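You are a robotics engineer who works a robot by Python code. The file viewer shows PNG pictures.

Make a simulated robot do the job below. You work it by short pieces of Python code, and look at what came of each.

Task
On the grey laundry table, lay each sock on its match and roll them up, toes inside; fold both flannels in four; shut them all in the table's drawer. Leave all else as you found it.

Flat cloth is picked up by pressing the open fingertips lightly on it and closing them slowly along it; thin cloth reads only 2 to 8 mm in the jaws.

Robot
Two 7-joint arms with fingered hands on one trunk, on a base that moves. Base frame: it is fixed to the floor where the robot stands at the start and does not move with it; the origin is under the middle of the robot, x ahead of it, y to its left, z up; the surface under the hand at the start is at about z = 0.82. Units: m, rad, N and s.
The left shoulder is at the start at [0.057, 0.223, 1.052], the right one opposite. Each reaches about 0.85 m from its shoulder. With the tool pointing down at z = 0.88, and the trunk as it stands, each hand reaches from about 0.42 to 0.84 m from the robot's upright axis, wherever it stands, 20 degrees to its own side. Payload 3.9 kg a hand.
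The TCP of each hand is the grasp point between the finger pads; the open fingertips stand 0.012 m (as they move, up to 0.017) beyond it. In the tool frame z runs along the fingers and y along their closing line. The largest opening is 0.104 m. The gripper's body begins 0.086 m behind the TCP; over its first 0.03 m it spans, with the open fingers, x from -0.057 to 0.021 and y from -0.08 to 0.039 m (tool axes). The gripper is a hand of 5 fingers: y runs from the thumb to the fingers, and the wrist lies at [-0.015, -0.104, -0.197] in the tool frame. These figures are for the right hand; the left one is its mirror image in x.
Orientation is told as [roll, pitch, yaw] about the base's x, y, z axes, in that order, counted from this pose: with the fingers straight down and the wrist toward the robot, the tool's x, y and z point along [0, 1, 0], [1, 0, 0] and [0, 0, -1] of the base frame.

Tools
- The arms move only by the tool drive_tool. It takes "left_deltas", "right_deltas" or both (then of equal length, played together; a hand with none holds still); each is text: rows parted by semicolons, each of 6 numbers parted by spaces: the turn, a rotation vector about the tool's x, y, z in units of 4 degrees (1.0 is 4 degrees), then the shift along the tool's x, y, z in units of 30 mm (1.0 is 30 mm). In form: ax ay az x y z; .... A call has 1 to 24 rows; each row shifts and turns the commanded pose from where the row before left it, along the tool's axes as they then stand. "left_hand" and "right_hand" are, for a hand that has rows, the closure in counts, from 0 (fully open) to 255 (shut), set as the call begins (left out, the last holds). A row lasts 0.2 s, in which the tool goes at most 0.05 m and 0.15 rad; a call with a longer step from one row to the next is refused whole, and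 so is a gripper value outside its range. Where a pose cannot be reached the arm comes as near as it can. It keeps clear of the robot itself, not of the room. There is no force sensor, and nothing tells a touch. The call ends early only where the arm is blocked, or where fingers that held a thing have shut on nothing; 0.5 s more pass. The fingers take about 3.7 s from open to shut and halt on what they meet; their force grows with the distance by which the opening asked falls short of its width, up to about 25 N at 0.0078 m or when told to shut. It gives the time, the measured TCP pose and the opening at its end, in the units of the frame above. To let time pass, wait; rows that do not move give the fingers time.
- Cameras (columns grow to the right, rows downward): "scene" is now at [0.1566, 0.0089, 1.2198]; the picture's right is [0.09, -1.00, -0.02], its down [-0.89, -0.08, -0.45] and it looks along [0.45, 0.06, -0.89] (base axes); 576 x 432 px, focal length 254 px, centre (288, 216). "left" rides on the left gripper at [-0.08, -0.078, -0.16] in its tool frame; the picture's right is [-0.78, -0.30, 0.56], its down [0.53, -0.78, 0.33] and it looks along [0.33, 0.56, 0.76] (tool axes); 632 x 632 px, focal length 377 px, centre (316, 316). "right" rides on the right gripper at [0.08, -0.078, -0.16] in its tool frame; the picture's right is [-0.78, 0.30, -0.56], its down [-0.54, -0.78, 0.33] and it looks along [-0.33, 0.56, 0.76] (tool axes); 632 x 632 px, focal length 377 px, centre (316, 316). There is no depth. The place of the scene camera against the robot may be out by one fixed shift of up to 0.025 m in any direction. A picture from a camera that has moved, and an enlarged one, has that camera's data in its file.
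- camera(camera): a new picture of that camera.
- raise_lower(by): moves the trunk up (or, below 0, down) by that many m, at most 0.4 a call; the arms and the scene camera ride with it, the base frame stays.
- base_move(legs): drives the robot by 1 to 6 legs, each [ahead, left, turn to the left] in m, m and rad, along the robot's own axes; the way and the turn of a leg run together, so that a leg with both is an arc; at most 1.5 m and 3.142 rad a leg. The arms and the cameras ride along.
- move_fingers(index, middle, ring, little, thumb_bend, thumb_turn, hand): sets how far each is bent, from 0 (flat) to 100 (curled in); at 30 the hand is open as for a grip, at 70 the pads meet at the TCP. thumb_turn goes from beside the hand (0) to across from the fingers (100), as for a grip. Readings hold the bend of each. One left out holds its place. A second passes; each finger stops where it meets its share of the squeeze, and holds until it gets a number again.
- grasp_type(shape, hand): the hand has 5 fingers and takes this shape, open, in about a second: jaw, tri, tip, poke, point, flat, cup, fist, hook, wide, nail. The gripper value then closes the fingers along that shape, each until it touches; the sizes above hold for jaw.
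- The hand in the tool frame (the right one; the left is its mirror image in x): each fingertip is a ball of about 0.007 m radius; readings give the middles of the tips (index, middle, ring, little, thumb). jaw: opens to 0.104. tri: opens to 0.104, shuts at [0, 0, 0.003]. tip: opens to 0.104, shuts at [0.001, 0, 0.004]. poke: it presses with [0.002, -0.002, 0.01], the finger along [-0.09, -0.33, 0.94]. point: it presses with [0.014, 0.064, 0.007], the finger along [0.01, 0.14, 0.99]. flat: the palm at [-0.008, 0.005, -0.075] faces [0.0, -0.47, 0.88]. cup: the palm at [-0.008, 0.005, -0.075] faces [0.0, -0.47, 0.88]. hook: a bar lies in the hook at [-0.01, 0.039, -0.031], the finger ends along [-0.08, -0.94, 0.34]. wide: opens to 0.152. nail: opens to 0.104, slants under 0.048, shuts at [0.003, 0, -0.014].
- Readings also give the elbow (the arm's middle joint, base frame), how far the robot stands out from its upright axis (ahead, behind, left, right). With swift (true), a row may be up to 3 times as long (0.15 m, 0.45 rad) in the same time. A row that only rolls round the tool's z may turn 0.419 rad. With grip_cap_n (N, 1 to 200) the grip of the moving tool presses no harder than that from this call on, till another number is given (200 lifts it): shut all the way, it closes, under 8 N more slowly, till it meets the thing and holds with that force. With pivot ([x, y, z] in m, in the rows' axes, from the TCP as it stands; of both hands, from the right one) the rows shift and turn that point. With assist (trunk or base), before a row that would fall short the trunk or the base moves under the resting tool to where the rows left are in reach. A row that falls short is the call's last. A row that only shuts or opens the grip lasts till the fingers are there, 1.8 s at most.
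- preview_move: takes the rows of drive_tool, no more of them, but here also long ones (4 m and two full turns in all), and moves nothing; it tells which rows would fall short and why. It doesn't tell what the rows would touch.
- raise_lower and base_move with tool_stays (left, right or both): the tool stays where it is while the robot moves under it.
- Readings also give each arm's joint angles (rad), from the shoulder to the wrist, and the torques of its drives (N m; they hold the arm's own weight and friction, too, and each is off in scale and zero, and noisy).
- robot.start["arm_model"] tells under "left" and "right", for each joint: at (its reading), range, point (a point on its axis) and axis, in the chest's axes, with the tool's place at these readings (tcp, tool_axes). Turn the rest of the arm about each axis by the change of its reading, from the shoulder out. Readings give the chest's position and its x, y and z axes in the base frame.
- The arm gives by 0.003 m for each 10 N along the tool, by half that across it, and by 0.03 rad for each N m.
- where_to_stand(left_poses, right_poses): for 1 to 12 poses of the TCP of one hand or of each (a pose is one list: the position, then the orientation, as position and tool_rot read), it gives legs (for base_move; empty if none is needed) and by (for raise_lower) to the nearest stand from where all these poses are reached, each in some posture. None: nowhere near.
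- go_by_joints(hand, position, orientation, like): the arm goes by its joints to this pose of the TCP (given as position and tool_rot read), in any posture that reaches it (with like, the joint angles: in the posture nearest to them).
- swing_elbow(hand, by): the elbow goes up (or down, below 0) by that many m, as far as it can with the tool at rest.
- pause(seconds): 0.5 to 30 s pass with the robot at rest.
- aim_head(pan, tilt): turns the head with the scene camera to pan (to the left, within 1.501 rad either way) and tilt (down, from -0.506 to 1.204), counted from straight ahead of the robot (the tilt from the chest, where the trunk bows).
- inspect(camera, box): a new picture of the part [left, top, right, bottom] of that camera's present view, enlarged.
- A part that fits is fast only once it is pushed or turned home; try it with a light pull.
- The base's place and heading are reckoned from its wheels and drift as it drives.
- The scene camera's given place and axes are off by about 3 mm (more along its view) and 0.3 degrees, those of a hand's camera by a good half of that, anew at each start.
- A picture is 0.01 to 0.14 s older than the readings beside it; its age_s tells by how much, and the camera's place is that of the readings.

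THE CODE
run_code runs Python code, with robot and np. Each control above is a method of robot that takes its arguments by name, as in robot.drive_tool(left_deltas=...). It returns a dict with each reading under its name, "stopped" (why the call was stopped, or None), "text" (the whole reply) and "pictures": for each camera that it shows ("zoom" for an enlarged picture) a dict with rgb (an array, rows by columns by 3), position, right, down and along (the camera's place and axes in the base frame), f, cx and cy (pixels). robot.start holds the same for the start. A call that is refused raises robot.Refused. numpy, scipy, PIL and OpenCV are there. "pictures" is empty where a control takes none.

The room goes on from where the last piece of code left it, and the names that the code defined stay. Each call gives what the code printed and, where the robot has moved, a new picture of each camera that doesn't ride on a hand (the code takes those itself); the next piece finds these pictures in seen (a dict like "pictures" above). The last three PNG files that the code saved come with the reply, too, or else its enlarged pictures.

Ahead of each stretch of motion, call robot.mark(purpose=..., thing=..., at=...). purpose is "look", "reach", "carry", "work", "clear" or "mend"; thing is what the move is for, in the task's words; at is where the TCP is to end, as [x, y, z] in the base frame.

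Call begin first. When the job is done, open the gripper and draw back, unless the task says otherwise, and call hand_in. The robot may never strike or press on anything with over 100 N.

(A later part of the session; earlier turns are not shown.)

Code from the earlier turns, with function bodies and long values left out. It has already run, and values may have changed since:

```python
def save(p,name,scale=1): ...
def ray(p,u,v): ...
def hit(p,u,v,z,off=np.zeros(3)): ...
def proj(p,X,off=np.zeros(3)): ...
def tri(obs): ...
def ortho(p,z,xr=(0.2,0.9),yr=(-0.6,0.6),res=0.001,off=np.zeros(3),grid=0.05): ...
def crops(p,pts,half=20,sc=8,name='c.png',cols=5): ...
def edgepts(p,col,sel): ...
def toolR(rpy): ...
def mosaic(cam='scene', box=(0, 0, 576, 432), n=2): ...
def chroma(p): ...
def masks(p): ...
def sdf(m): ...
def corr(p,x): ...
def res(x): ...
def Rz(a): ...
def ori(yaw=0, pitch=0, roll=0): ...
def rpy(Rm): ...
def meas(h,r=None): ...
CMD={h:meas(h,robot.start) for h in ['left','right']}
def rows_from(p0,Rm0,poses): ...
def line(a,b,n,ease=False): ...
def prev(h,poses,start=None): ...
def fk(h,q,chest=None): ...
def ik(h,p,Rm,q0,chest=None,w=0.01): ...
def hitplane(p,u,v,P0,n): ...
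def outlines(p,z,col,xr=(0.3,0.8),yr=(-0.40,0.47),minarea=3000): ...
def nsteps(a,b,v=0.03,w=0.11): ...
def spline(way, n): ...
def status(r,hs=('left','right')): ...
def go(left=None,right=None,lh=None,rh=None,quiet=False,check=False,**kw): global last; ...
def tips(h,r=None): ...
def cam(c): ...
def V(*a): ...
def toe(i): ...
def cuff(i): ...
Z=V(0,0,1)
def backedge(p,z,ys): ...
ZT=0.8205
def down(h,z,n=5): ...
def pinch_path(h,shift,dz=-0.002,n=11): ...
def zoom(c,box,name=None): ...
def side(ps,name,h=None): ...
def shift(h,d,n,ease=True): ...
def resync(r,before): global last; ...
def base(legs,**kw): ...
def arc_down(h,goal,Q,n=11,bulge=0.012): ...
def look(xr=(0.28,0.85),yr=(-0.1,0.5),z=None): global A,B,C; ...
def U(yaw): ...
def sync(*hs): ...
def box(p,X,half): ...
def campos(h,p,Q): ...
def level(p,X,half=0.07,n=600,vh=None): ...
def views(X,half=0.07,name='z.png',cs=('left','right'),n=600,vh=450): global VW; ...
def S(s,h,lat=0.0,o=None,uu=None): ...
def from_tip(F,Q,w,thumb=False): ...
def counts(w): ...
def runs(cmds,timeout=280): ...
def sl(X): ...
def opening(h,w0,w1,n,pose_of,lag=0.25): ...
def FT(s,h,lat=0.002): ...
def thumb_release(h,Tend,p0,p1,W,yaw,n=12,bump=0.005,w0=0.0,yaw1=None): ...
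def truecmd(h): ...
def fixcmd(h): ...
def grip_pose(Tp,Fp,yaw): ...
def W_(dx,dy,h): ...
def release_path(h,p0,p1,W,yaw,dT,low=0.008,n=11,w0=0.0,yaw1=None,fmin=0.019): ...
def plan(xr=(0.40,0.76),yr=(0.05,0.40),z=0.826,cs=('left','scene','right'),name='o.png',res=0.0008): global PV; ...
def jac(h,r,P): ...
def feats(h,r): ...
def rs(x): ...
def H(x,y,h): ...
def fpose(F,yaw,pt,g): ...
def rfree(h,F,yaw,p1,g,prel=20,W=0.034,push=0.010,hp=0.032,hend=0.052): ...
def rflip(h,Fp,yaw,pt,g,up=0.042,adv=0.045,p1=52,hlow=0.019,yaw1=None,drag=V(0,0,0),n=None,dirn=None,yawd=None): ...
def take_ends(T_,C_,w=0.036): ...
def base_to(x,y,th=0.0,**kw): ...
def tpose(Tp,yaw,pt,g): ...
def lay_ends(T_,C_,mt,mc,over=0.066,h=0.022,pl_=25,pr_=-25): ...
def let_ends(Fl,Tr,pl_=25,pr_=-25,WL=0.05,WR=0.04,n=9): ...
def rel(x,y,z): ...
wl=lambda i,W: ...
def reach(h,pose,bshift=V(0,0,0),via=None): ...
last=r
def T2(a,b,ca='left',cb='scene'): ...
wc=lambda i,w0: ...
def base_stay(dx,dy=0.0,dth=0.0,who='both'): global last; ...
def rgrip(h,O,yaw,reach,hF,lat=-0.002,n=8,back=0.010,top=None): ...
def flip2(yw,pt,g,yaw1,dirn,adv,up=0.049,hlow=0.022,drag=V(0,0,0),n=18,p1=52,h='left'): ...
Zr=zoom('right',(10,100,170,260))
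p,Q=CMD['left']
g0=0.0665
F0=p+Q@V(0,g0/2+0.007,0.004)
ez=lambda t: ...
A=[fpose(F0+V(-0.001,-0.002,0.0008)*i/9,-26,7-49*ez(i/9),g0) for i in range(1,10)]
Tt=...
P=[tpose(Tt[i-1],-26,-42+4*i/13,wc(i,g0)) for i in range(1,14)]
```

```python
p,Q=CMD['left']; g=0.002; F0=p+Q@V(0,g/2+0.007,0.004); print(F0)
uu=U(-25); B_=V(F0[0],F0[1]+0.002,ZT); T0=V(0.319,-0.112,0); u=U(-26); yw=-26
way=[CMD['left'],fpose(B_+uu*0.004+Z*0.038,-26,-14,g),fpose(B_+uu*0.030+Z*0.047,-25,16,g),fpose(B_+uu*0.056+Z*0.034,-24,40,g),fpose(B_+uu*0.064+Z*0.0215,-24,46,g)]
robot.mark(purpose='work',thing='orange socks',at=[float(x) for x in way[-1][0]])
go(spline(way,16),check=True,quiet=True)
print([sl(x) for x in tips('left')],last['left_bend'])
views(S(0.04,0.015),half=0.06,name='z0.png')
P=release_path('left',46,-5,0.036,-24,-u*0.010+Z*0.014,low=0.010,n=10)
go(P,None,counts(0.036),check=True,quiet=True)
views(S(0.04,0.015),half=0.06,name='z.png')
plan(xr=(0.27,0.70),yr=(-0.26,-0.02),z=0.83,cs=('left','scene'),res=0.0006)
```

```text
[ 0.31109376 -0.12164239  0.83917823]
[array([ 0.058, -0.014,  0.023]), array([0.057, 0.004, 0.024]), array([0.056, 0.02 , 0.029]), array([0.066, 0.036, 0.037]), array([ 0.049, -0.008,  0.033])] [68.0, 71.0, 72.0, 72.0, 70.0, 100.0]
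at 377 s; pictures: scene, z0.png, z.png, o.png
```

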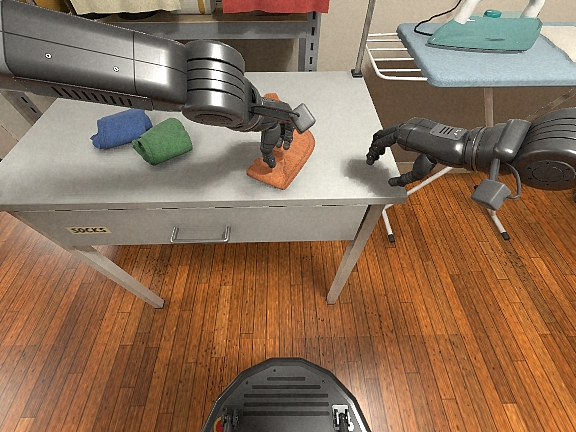

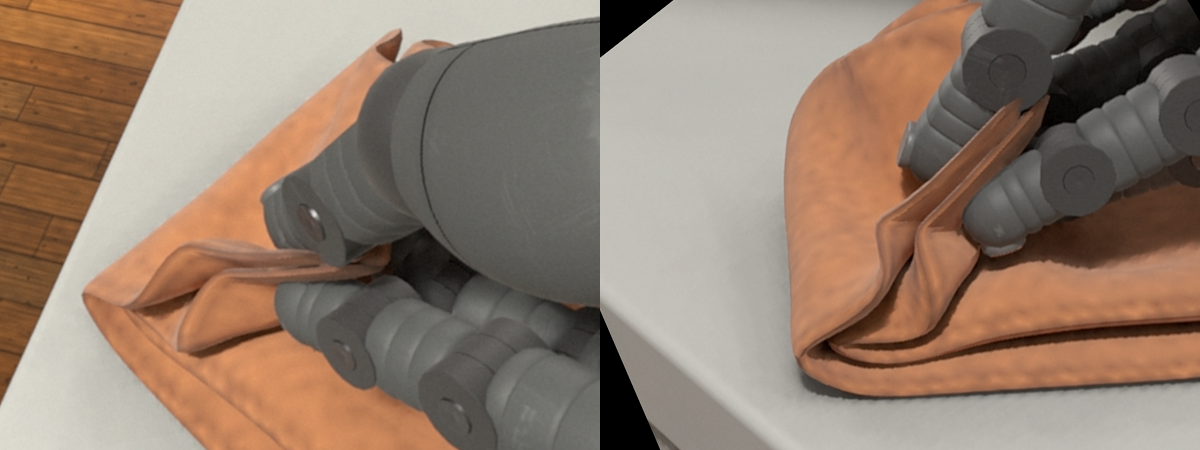

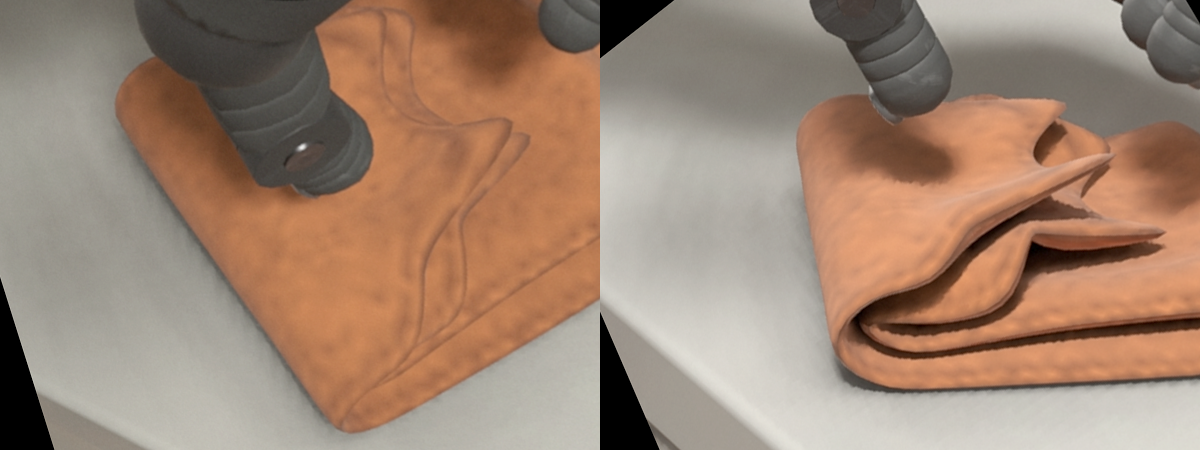

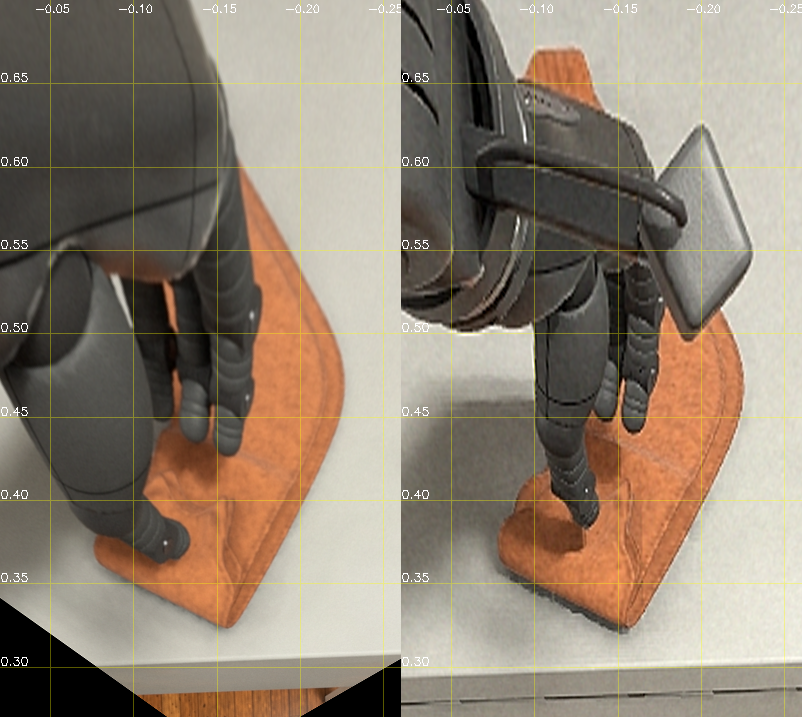

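```python
robot.mark(purpose='reach',thing='orange socks',at=[0.365,-0.132,0.840])
base_stay(0.088)
plan(xr=(0.29,0.50),yr=(-0.24,-0.04),z=0.83,cs=('left','scene'),res=0.0004)
```

```text
base [-0.0771, -0.1654, 0.009] None [0.378, -0.1457, 0.874] [0.3337, -0.3427, 0.8762]
at 379 s; pictures: scene, o.png
```

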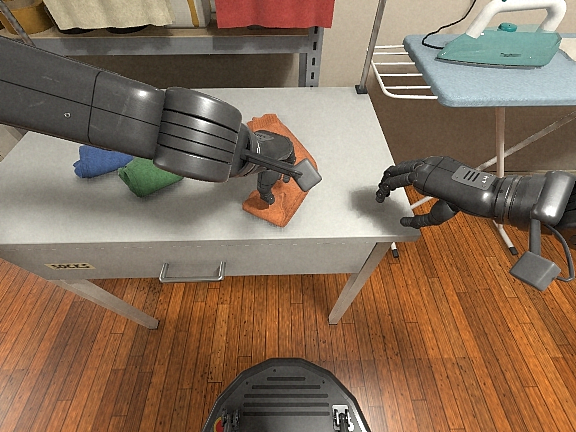

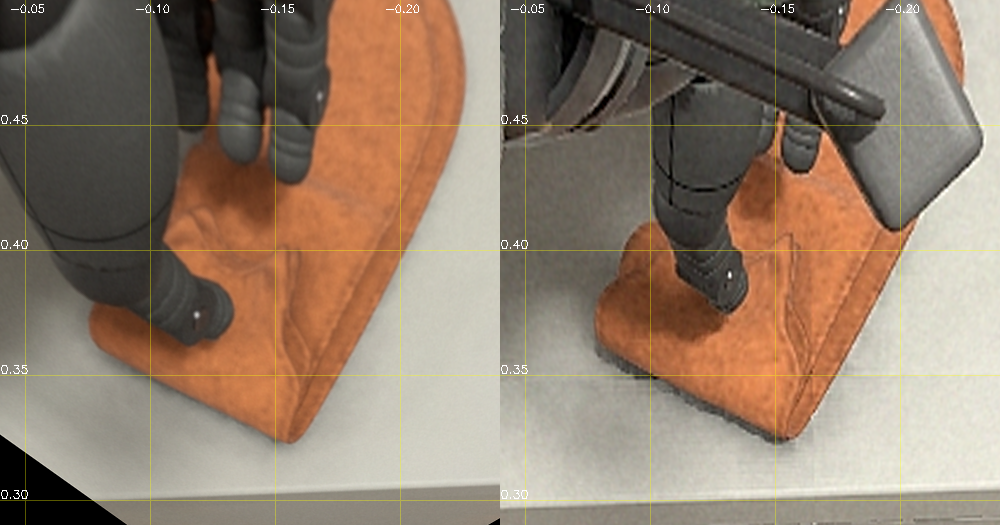

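```python
O=V(0.3435,-0.117,0); yw=-26; T0=O; u=U(yw)
Fp,pt,g=rgrip('left',O,yw,0.039,0.0175,lat=-0.006,top=0.872)
print([sl(x) for x in tips('left')])
views(S(0.035,0.015),half=0.06,name='z0.png')
```

```text
grip w 0.036 pitch -12 gap 0.006 width 0.0 bend [67.0, 70.0, 71.0, 72.0, 70.0, 100.0]
[array([ 0.036, -0.013,  0.016]), array([0.033, 0.005, 0.016]), array([0.027, 0.022, 0.018]), array([0.026, 0.036, 0.032]), array([ 0.015, -0.007,  0.013])]
at 384 s; pictures: scene, z0.png
```

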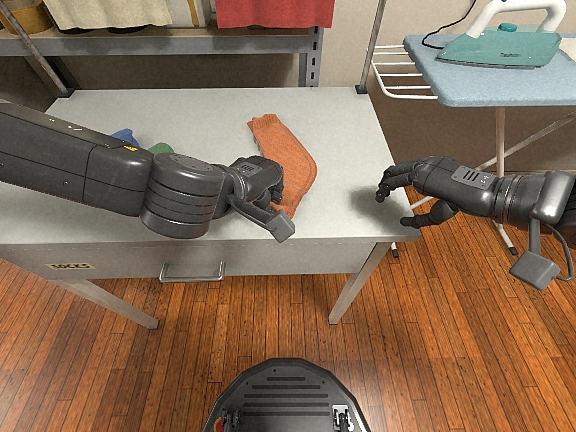

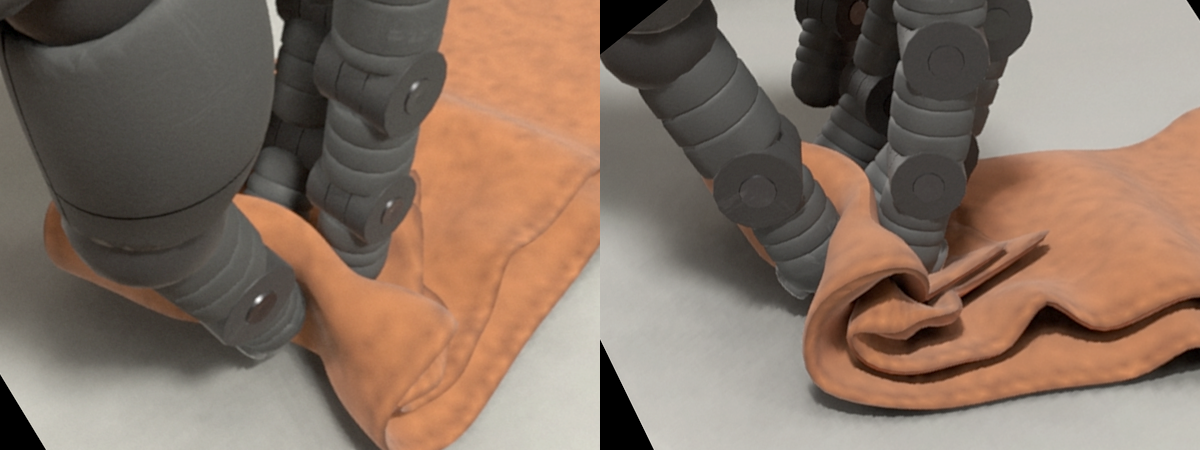

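```python
robot.mark(purpose='work',thing='orange socks',at=[0.42,-0.155,0.85])
yaw1=-18
Fe=flip2(yw,pt,g,yaw1,-23,0.050,up=0.042,hlow=0.019,n=16)
print(Fe,last['left_bend'])
views(S(0.06,0.015),half=0.06,name='z0.png')
plan(xr=(0.29,0.70),yr=(-0.26,-0.02),z=0.83,cs=('left','scene'),res=0.0006)
```

```text
[ 0.42114756 -0.1586354   0.8395    ] [69.0, 70.0, 72.0, 72.0, 70.0, 100.0]
at 388 s; pictures: scene, z0.png, o.png
```

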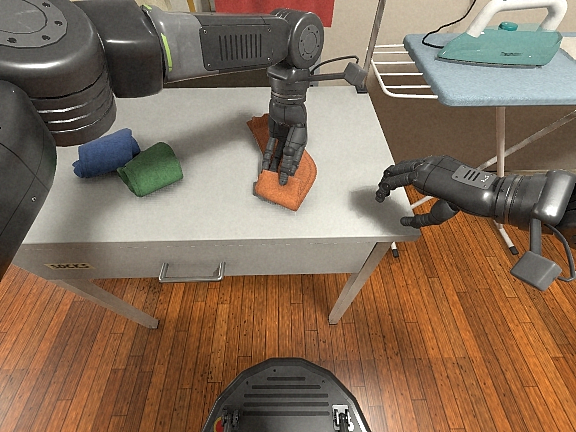

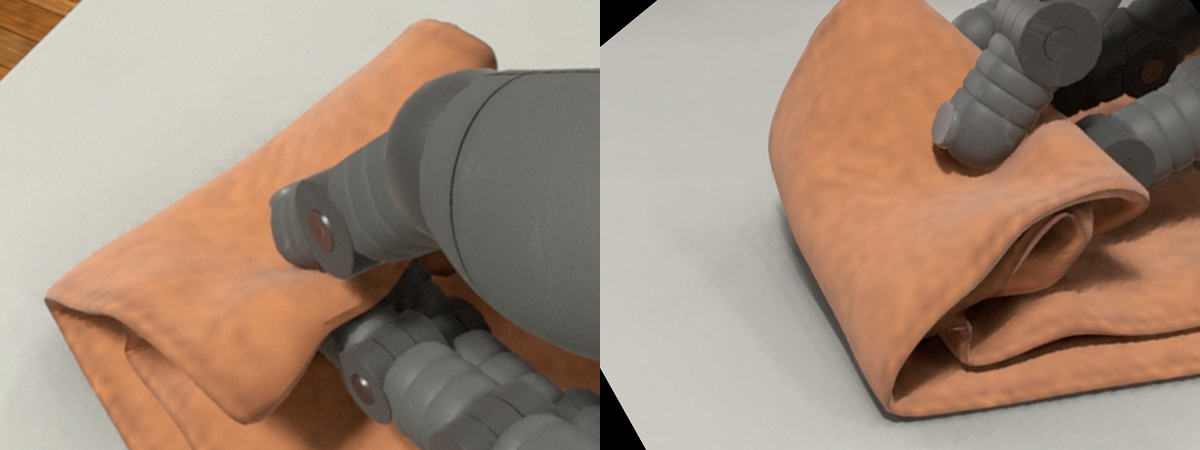

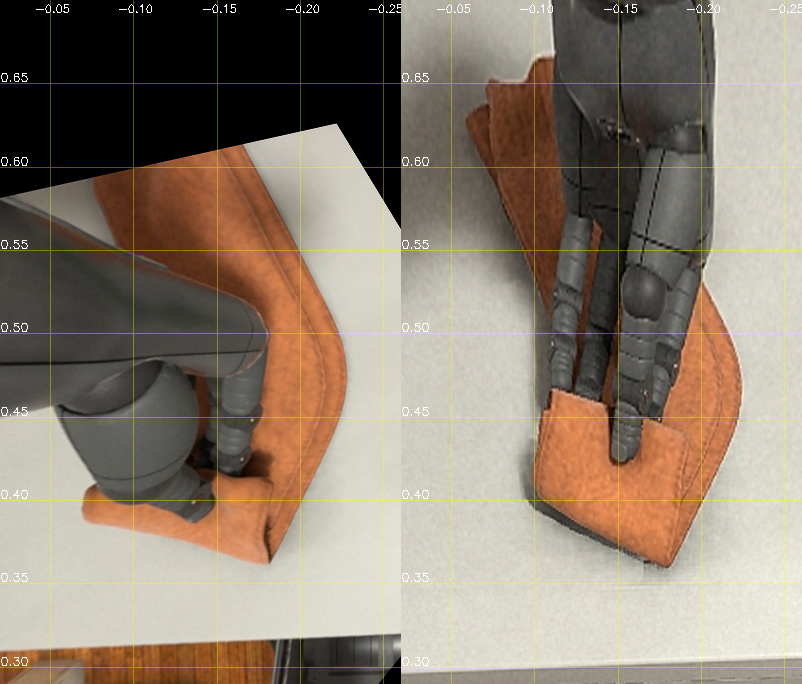

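```python
rfree('left',Fe,yaw1,52,g,prel=26,push=0.011,hp=0.033,hend=0.055)
views(S(0.06,0.015),half=0.06,name='z.png')
plan(xr=(0.29,0.70),yr=(-0.26,-0.02),z=0.83,cs=('left','scene'),res=0.0006)
```

```text
at 391 s; pictures: scene, z.png, o.png
```

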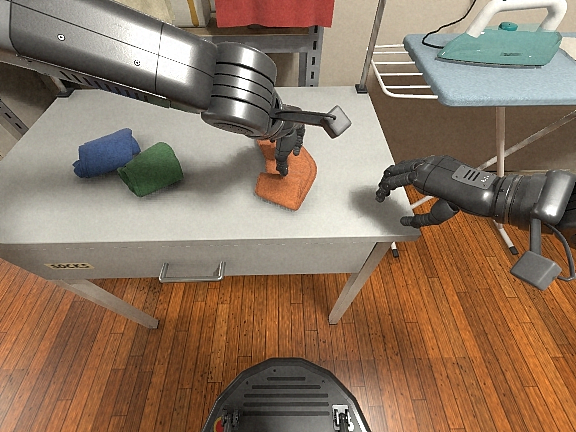

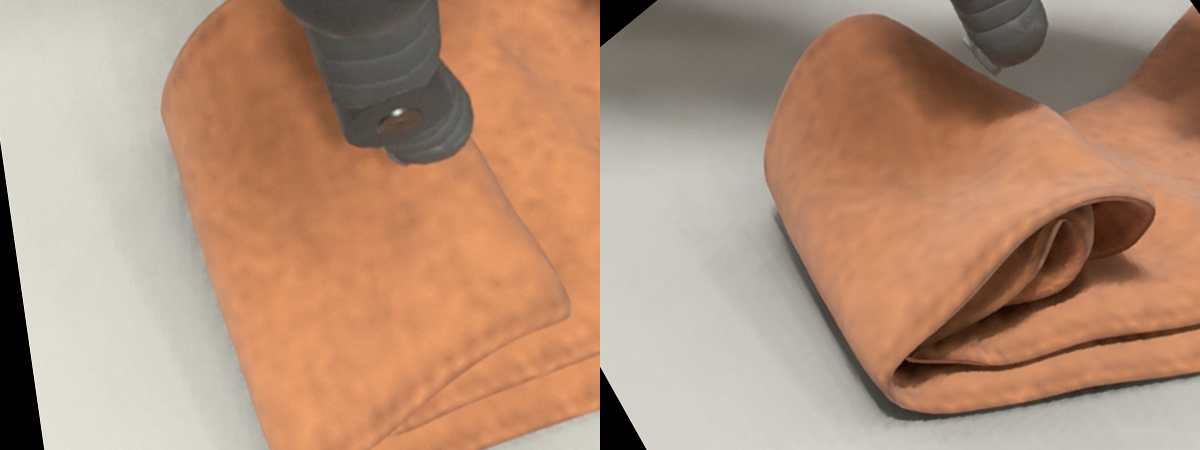

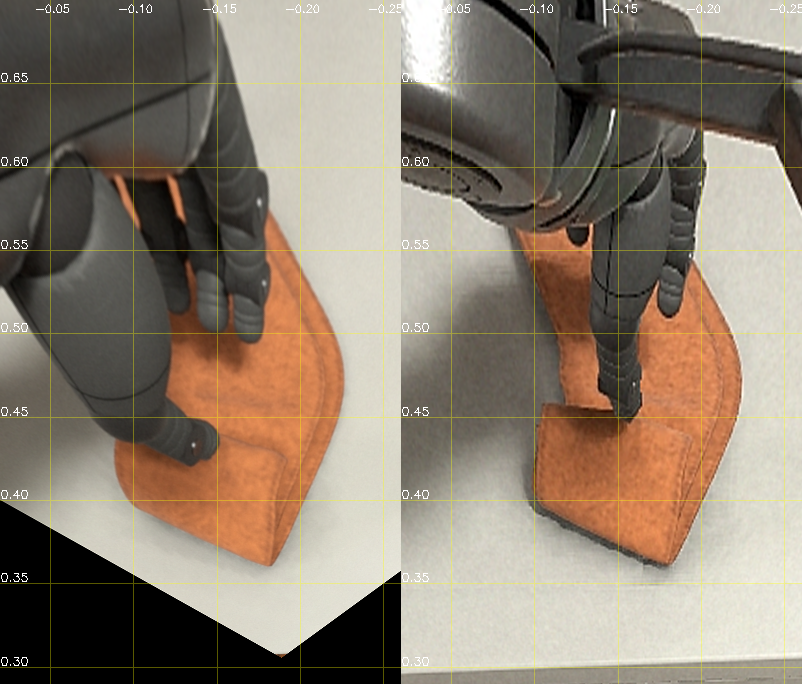

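```python
O=V(0.379,-0.142,0); yw=-21; T0=O; u=U(yw)
robot.mark(purpose='reach',thing='orange socks',at=[0.40,-0.162,0.843])
Fp,pt,g=rgrip('left',O,yw,0.041,0.0200,lat=-0.012,top=0.879,back=0.011)
views(S(0.035,0.015),half=0.06,name='z0.png')
```

```text
grip w 0.04 pitch -14 gap 0.0023 width 0.0 bend [69.0, 70.0, 71.0, 72.0, 67.0, 100.0]
at 396 s; pictures: scene, z0.png
```

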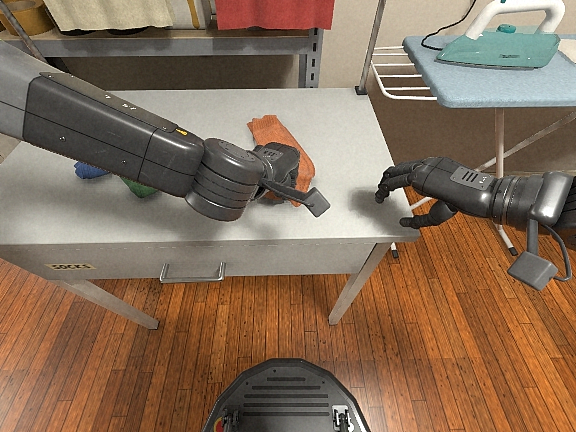

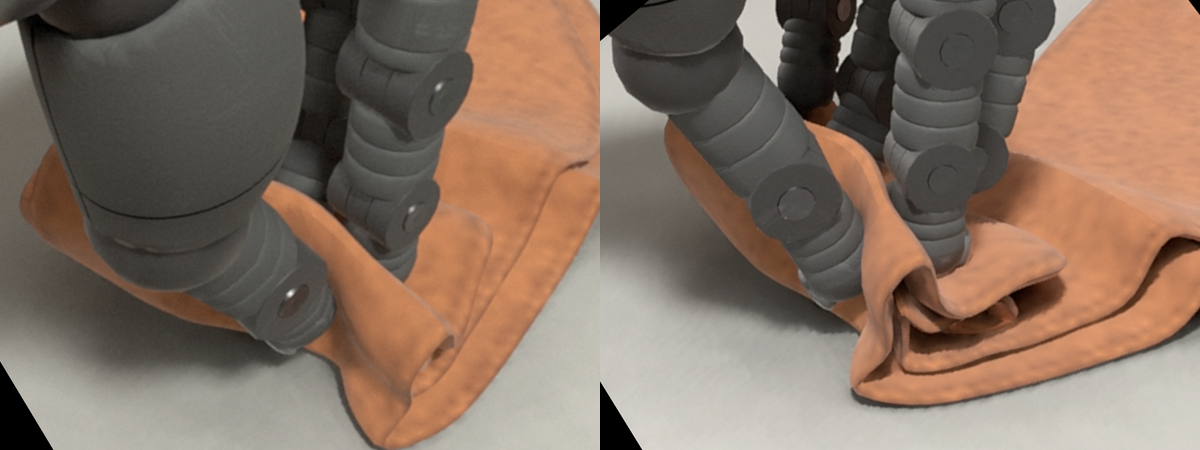

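```python
robot.mark(purpose='work',thing='orange socks',at=[0.45,-0.175,0.85])
yaw1=4
Fe=flip2(yw,pt,g,yaw1,-12,0.056,up=0.045,hlow=0.0205,drag=V(-0.014,0.004,0),n=18)
print(Fe,last['left_bend'])
views(S(0.055,0.015),half=0.06,name='z0.png')
plan(xr=(0.29,0.70),yr=(-0.26,-0.02),z=0.83,cs=('left','scene'),res=0.0006)
```

```text
[ 0.45126537 -0.17458433  0.841     ] [70.0, 70.0, 71.0, 72.0, 68.0, 100.0]
at 400 s; pictures: scene, z0.png, o.png
```

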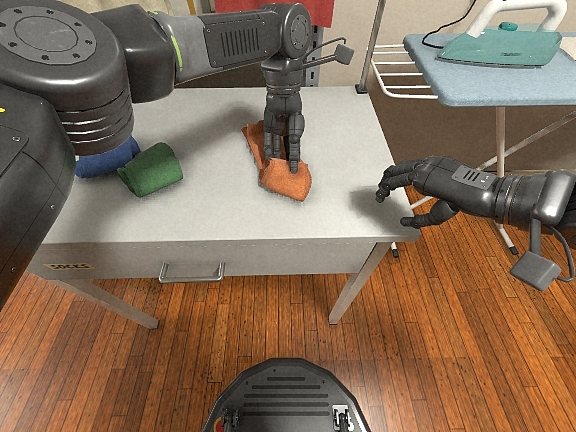

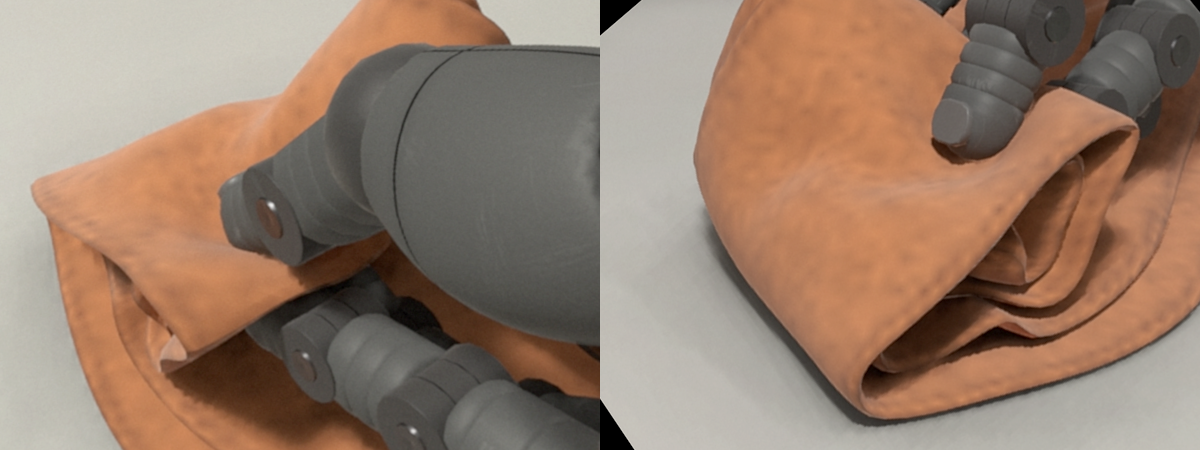

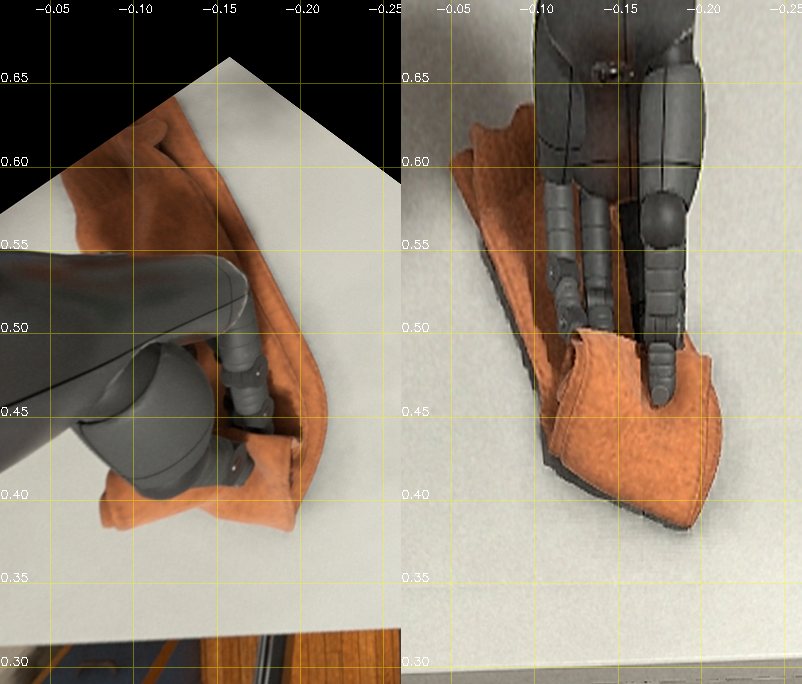

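```python
rfree('left',Fe,yaw1,52,g,prel=40,push=0.016,hp=0.034,hend=0.062)
views(S(0.06,0.015),half=0.06,name='z.png')
plan(xr=(0.33,0.68),yr=(-0.26,-0.02),z=0.83,cs=('left','scene'),res=0.0005)
```

```text
at 403 s; pictures: scene, z.png, o.png
```

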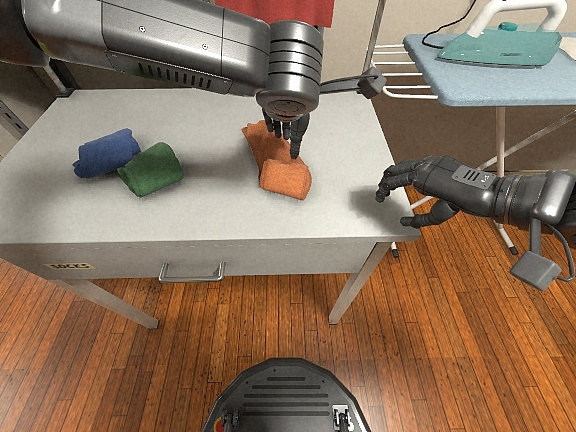

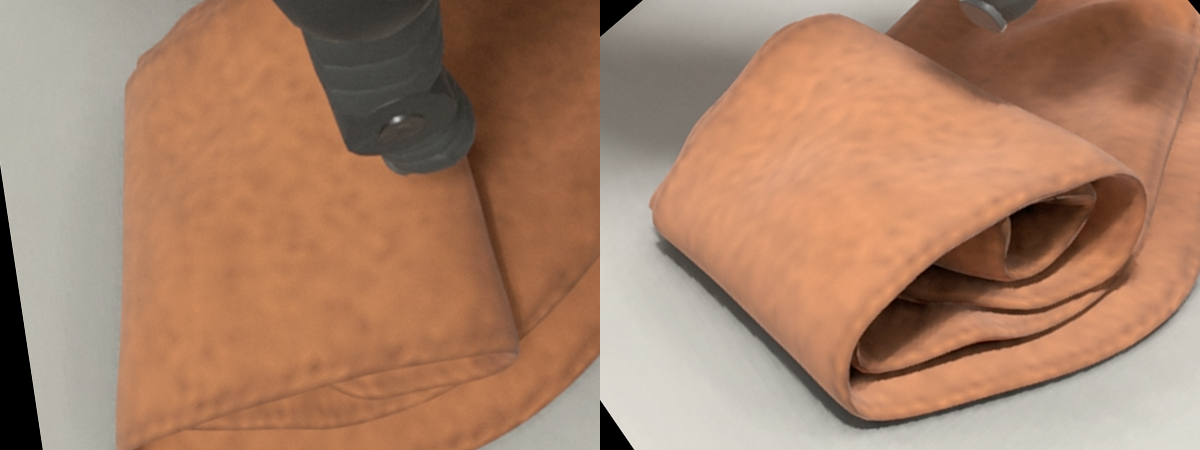

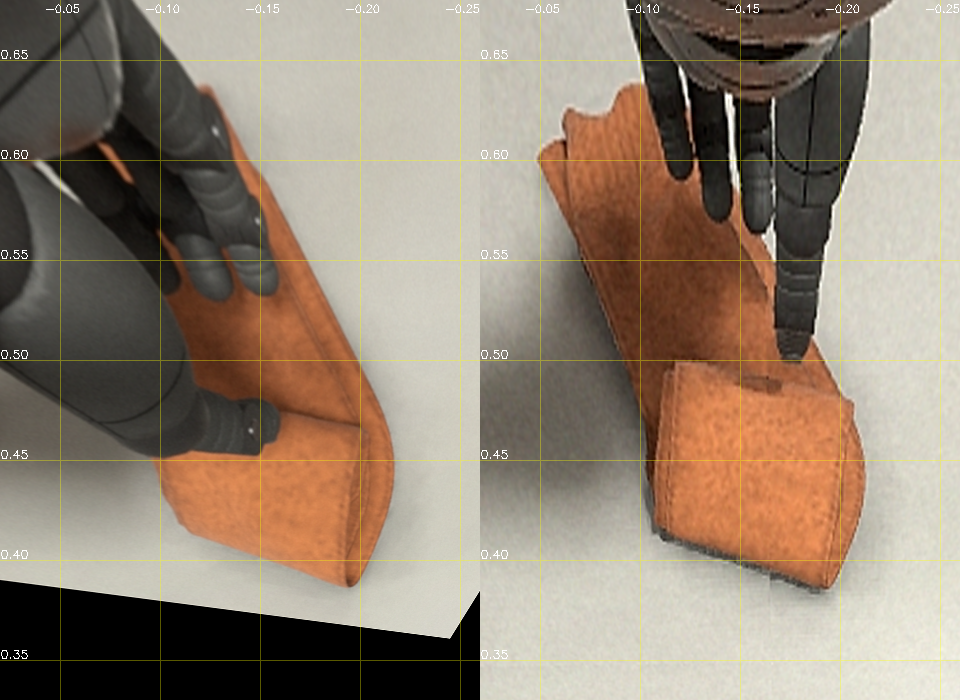

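```python
O=V(0.400,-0.153,0); yw=-12; T0=O; u=U(yw)
robot.mark(purpose='reach',thing='orange socks',at=[0.425,-0.168,0.845])
Fp,pt,g=rgrip('left',O,yw,0.046,0.0215,lat=-0.010,top=0.886,back=0.011)
views(S(0.035,0.015),half=0.06,name='z0.png')
```

```text
grip w 0.045 pitch -14 gap 0.0052 width 0.0 bend [67.0, 70.0, 71.0, 72.0, 70.0, 100.0]
at 408 s; pictures: scene, z0.png
```

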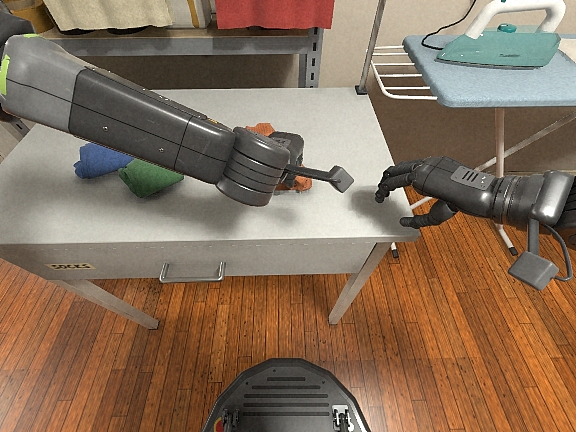

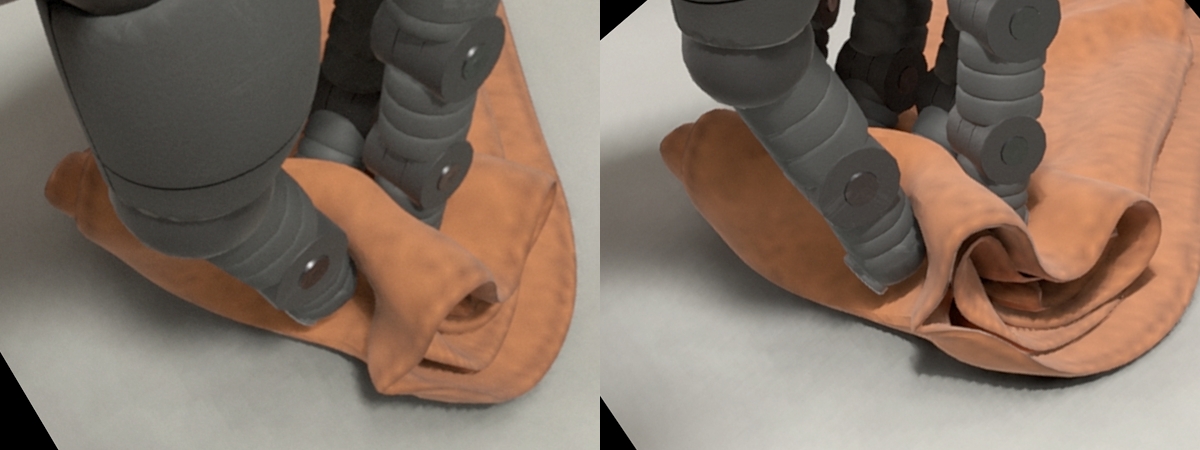

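```python
robot.mark(purpose='work',thing='orange socks',at=[0.47,-0.165,0.852])
yaw1=22
Fe=flip2(yw,pt,g,yaw1,17,0.066,up=0.048,hlow=0.0215,drag=V(-0.036,-0.011,0),n=20)
print(Fe,last['left_bend'])
views(V(0.44,-0.16,0.84),half=0.065,name='z0.png')
plan(xr=(0.33,0.68),yr=(-0.26,-0.02),z=0.83,cs=('left','scene'),res=0.0005)
```

```text
[ 0.46881389 -0.16379001  0.842     ] [68.0, 70.0, 72.0, 72.0, 69.0, 100.0]
at 413 s; pictures: scene, z0.png, o.png
```

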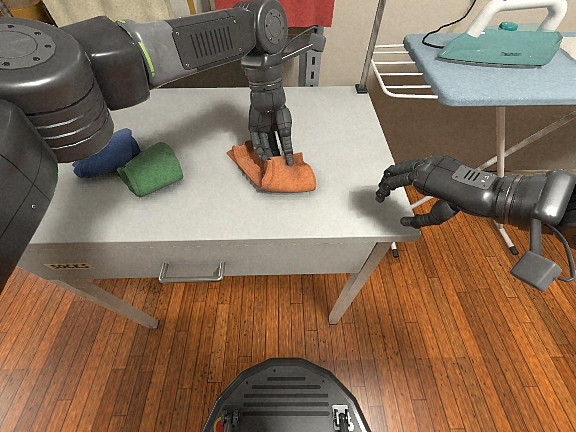

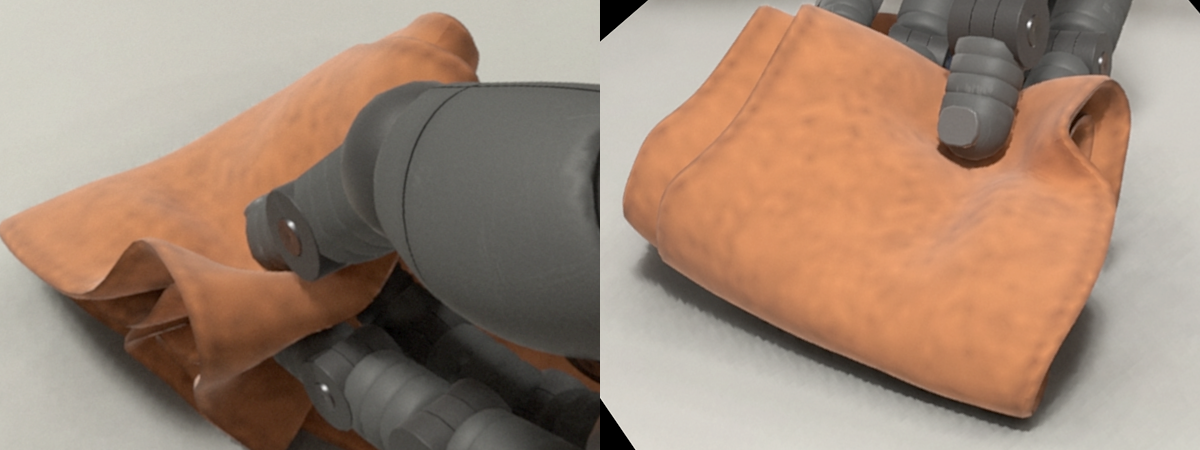

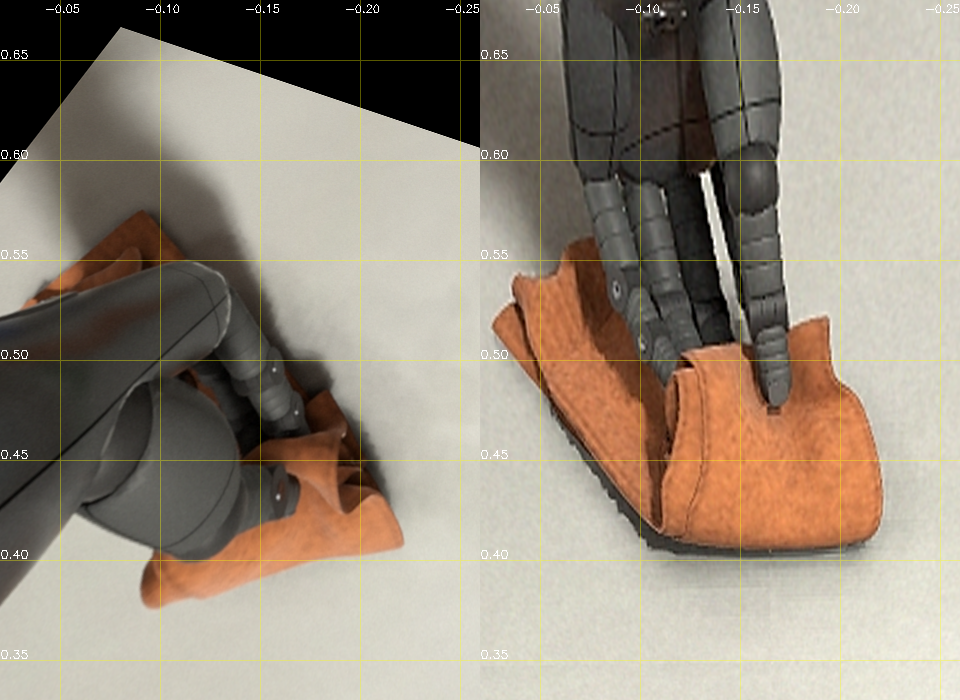

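```python
yaw1=32; Fe=H(0.474,-0.146,0.022)
go(spline([CMD['left'],fpose(H(0.471,-0.155,0.027),27,51,g),fpose(Fe,yaw1,51,g)],4),check=True,quiet=True)
P=release_path('left',51,-4,0.042,yaw1,U(yaw1)*0.004+Z*0.022,low=0.011,n=11,w0=g,fmin=0.025)
go(P,None,counts(0.042),check=True,quiet=True)
views(V(0.44,-0.15,0.84),half=0.07,name='z0.png')
plan(xr=(0.33,0.63),yr=(-0.26,0.0),z=0.83,cs=('left','scene'),res=0.0005)
```

```text
at 417 s; pictures: scene, z0.png, o.png
```

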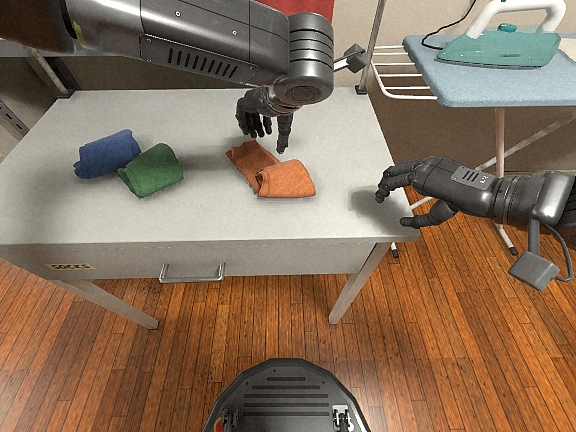

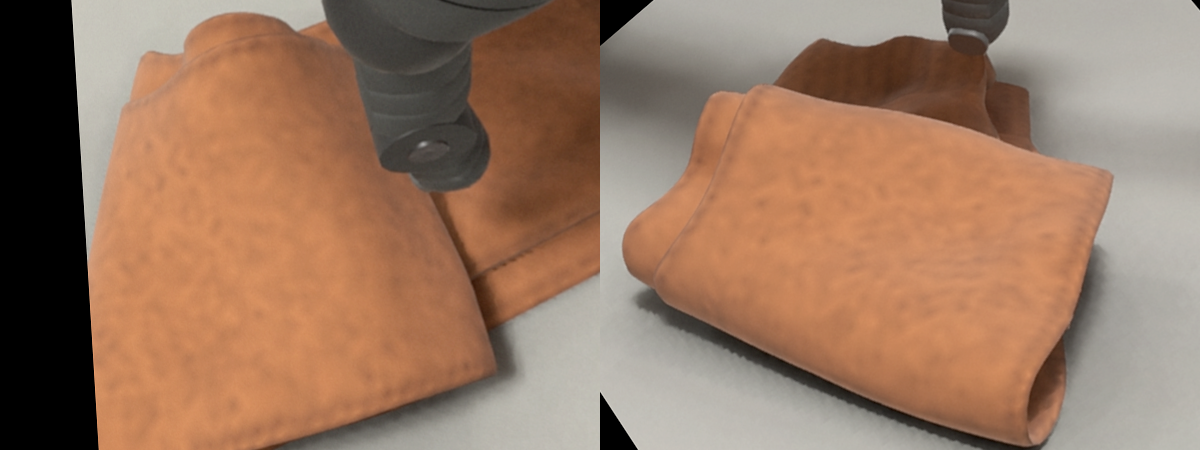

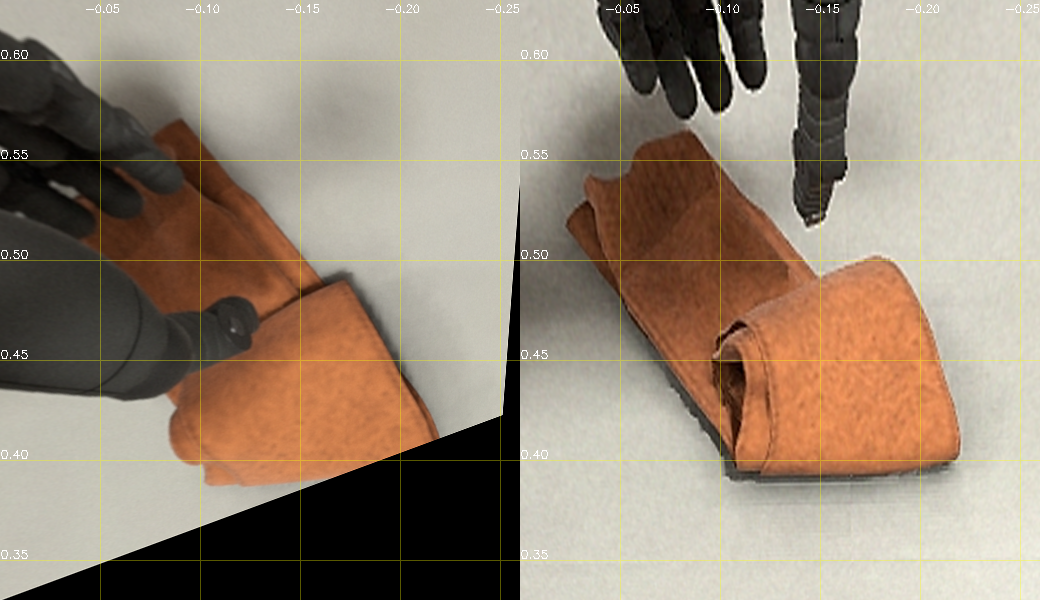

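```python
O=V(0.395,-0.160,0); yw=8; T0=O; u=U(yw)
robot.mark(purpose='reach',thing='orange socks',at=[0.425,-0.16,0.848])
Fp,pt,g=rgrip('left',O,yw,0.050,0.0235,lat=-0.002,top=0.889,back=0.011,n=9)
views(S(0.035,0.015),half=0.065,name='z0.png')
```

```text
grip w 0.049 pitch -15 gap 0.0047 width 0.0 bend [68.0, 70.0, 71.0, 72.0, 67.0, 100.0]
at 422 s; pictures: scene, z0.png
```

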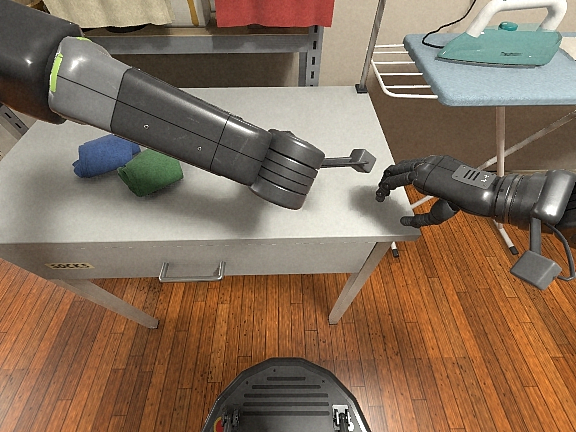

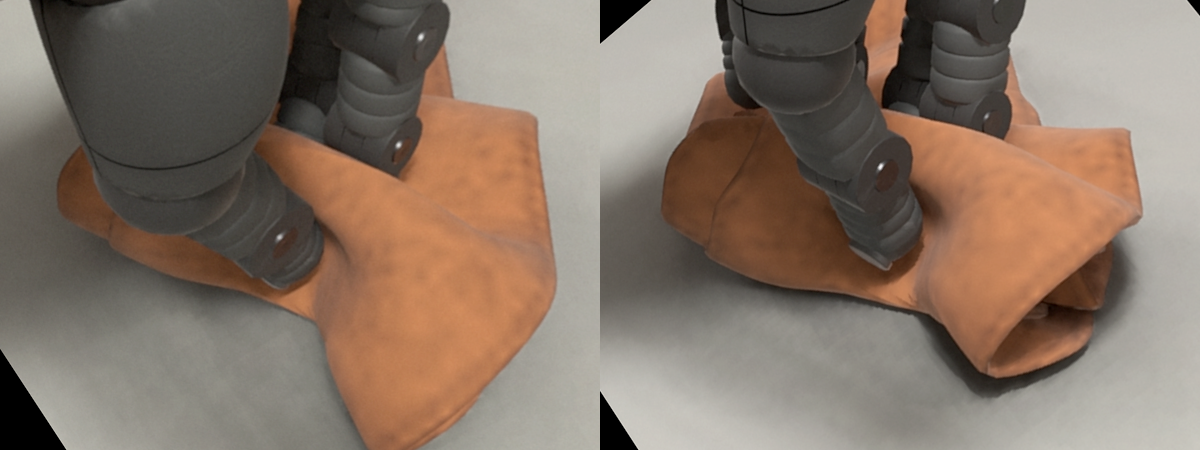

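```python
robot.mark(purpose='work',thing='orange socks',at=[0.44,-0.10,0.853])
yaw1=46
Fe=flip2(yw,pt,g,yaw1,36,0.082,up=0.051,hlow=0.027,drag=V(-0.068,0.004,0),n=22,p1=49)
print(Fe,last['left_bend'])
views(V(0.41,-0.12,0.84),half=0.075,name='z0.png')
plan(xr=(0.30,0.60),yr=(-0.24,0.04),z=0.83,cs=('left','scene'),res=0.0005)
```

```text
[ 0.44169211 -0.10302573  0.8475    ] [68.0, 70.0, 71.0, 72.0, 67.0, 100.0]
at 429 s; pictures: scene, z0.png, o.png
```

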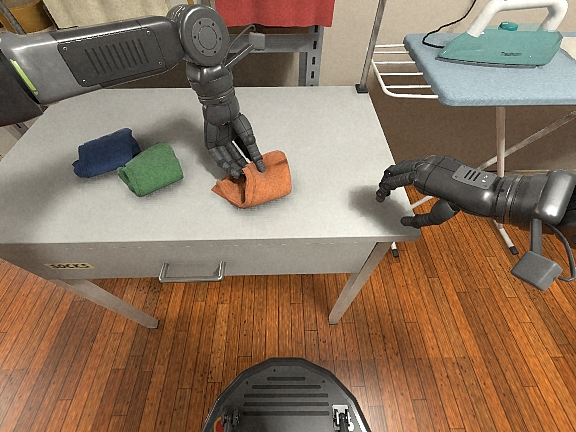

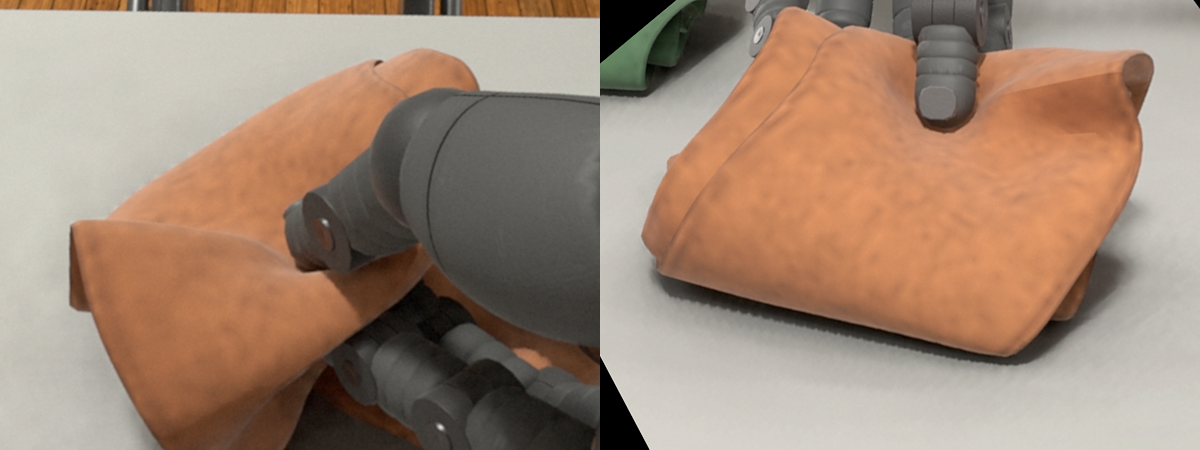

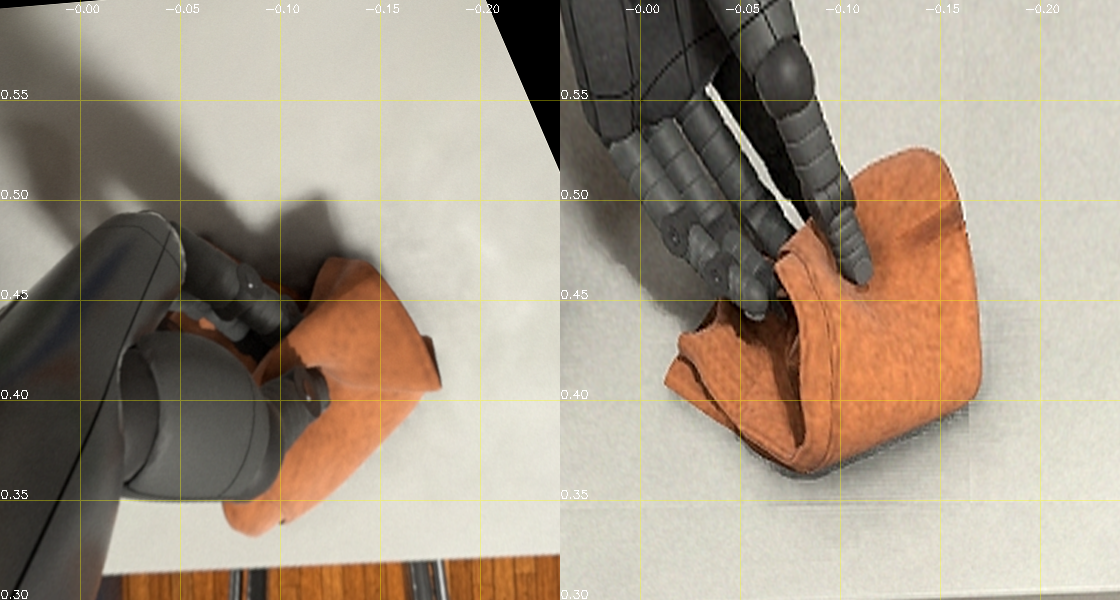

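```python
yaw1=64; Fe=H(0.428,-0.030,0.024)
robot.mark(purpose='work',thing='orange socks',at=[0.428,-0.03,0.853])
way=[CMD['left'],fpose(H(0.433,-0.086,0.044),52,46,g),fpose(H(0.420,-0.058,0.044),60,43,g),fpose(H(0.420,-0.041,0.035),64,45,g),fpose(Fe,yaw1,49,g)]
go(spline(way,9),check=True,quiet=True)
views(V(0.41,-0.06,0.84),half=0.075,name='z0.png')
plan(xr=(0.30,0.60),yr=(-0.19,0.10),z=0.83,cs=('left','scene'),res=0.0005)
```

```text
at 432 s; pictures: scene, z0.png, o.png
```

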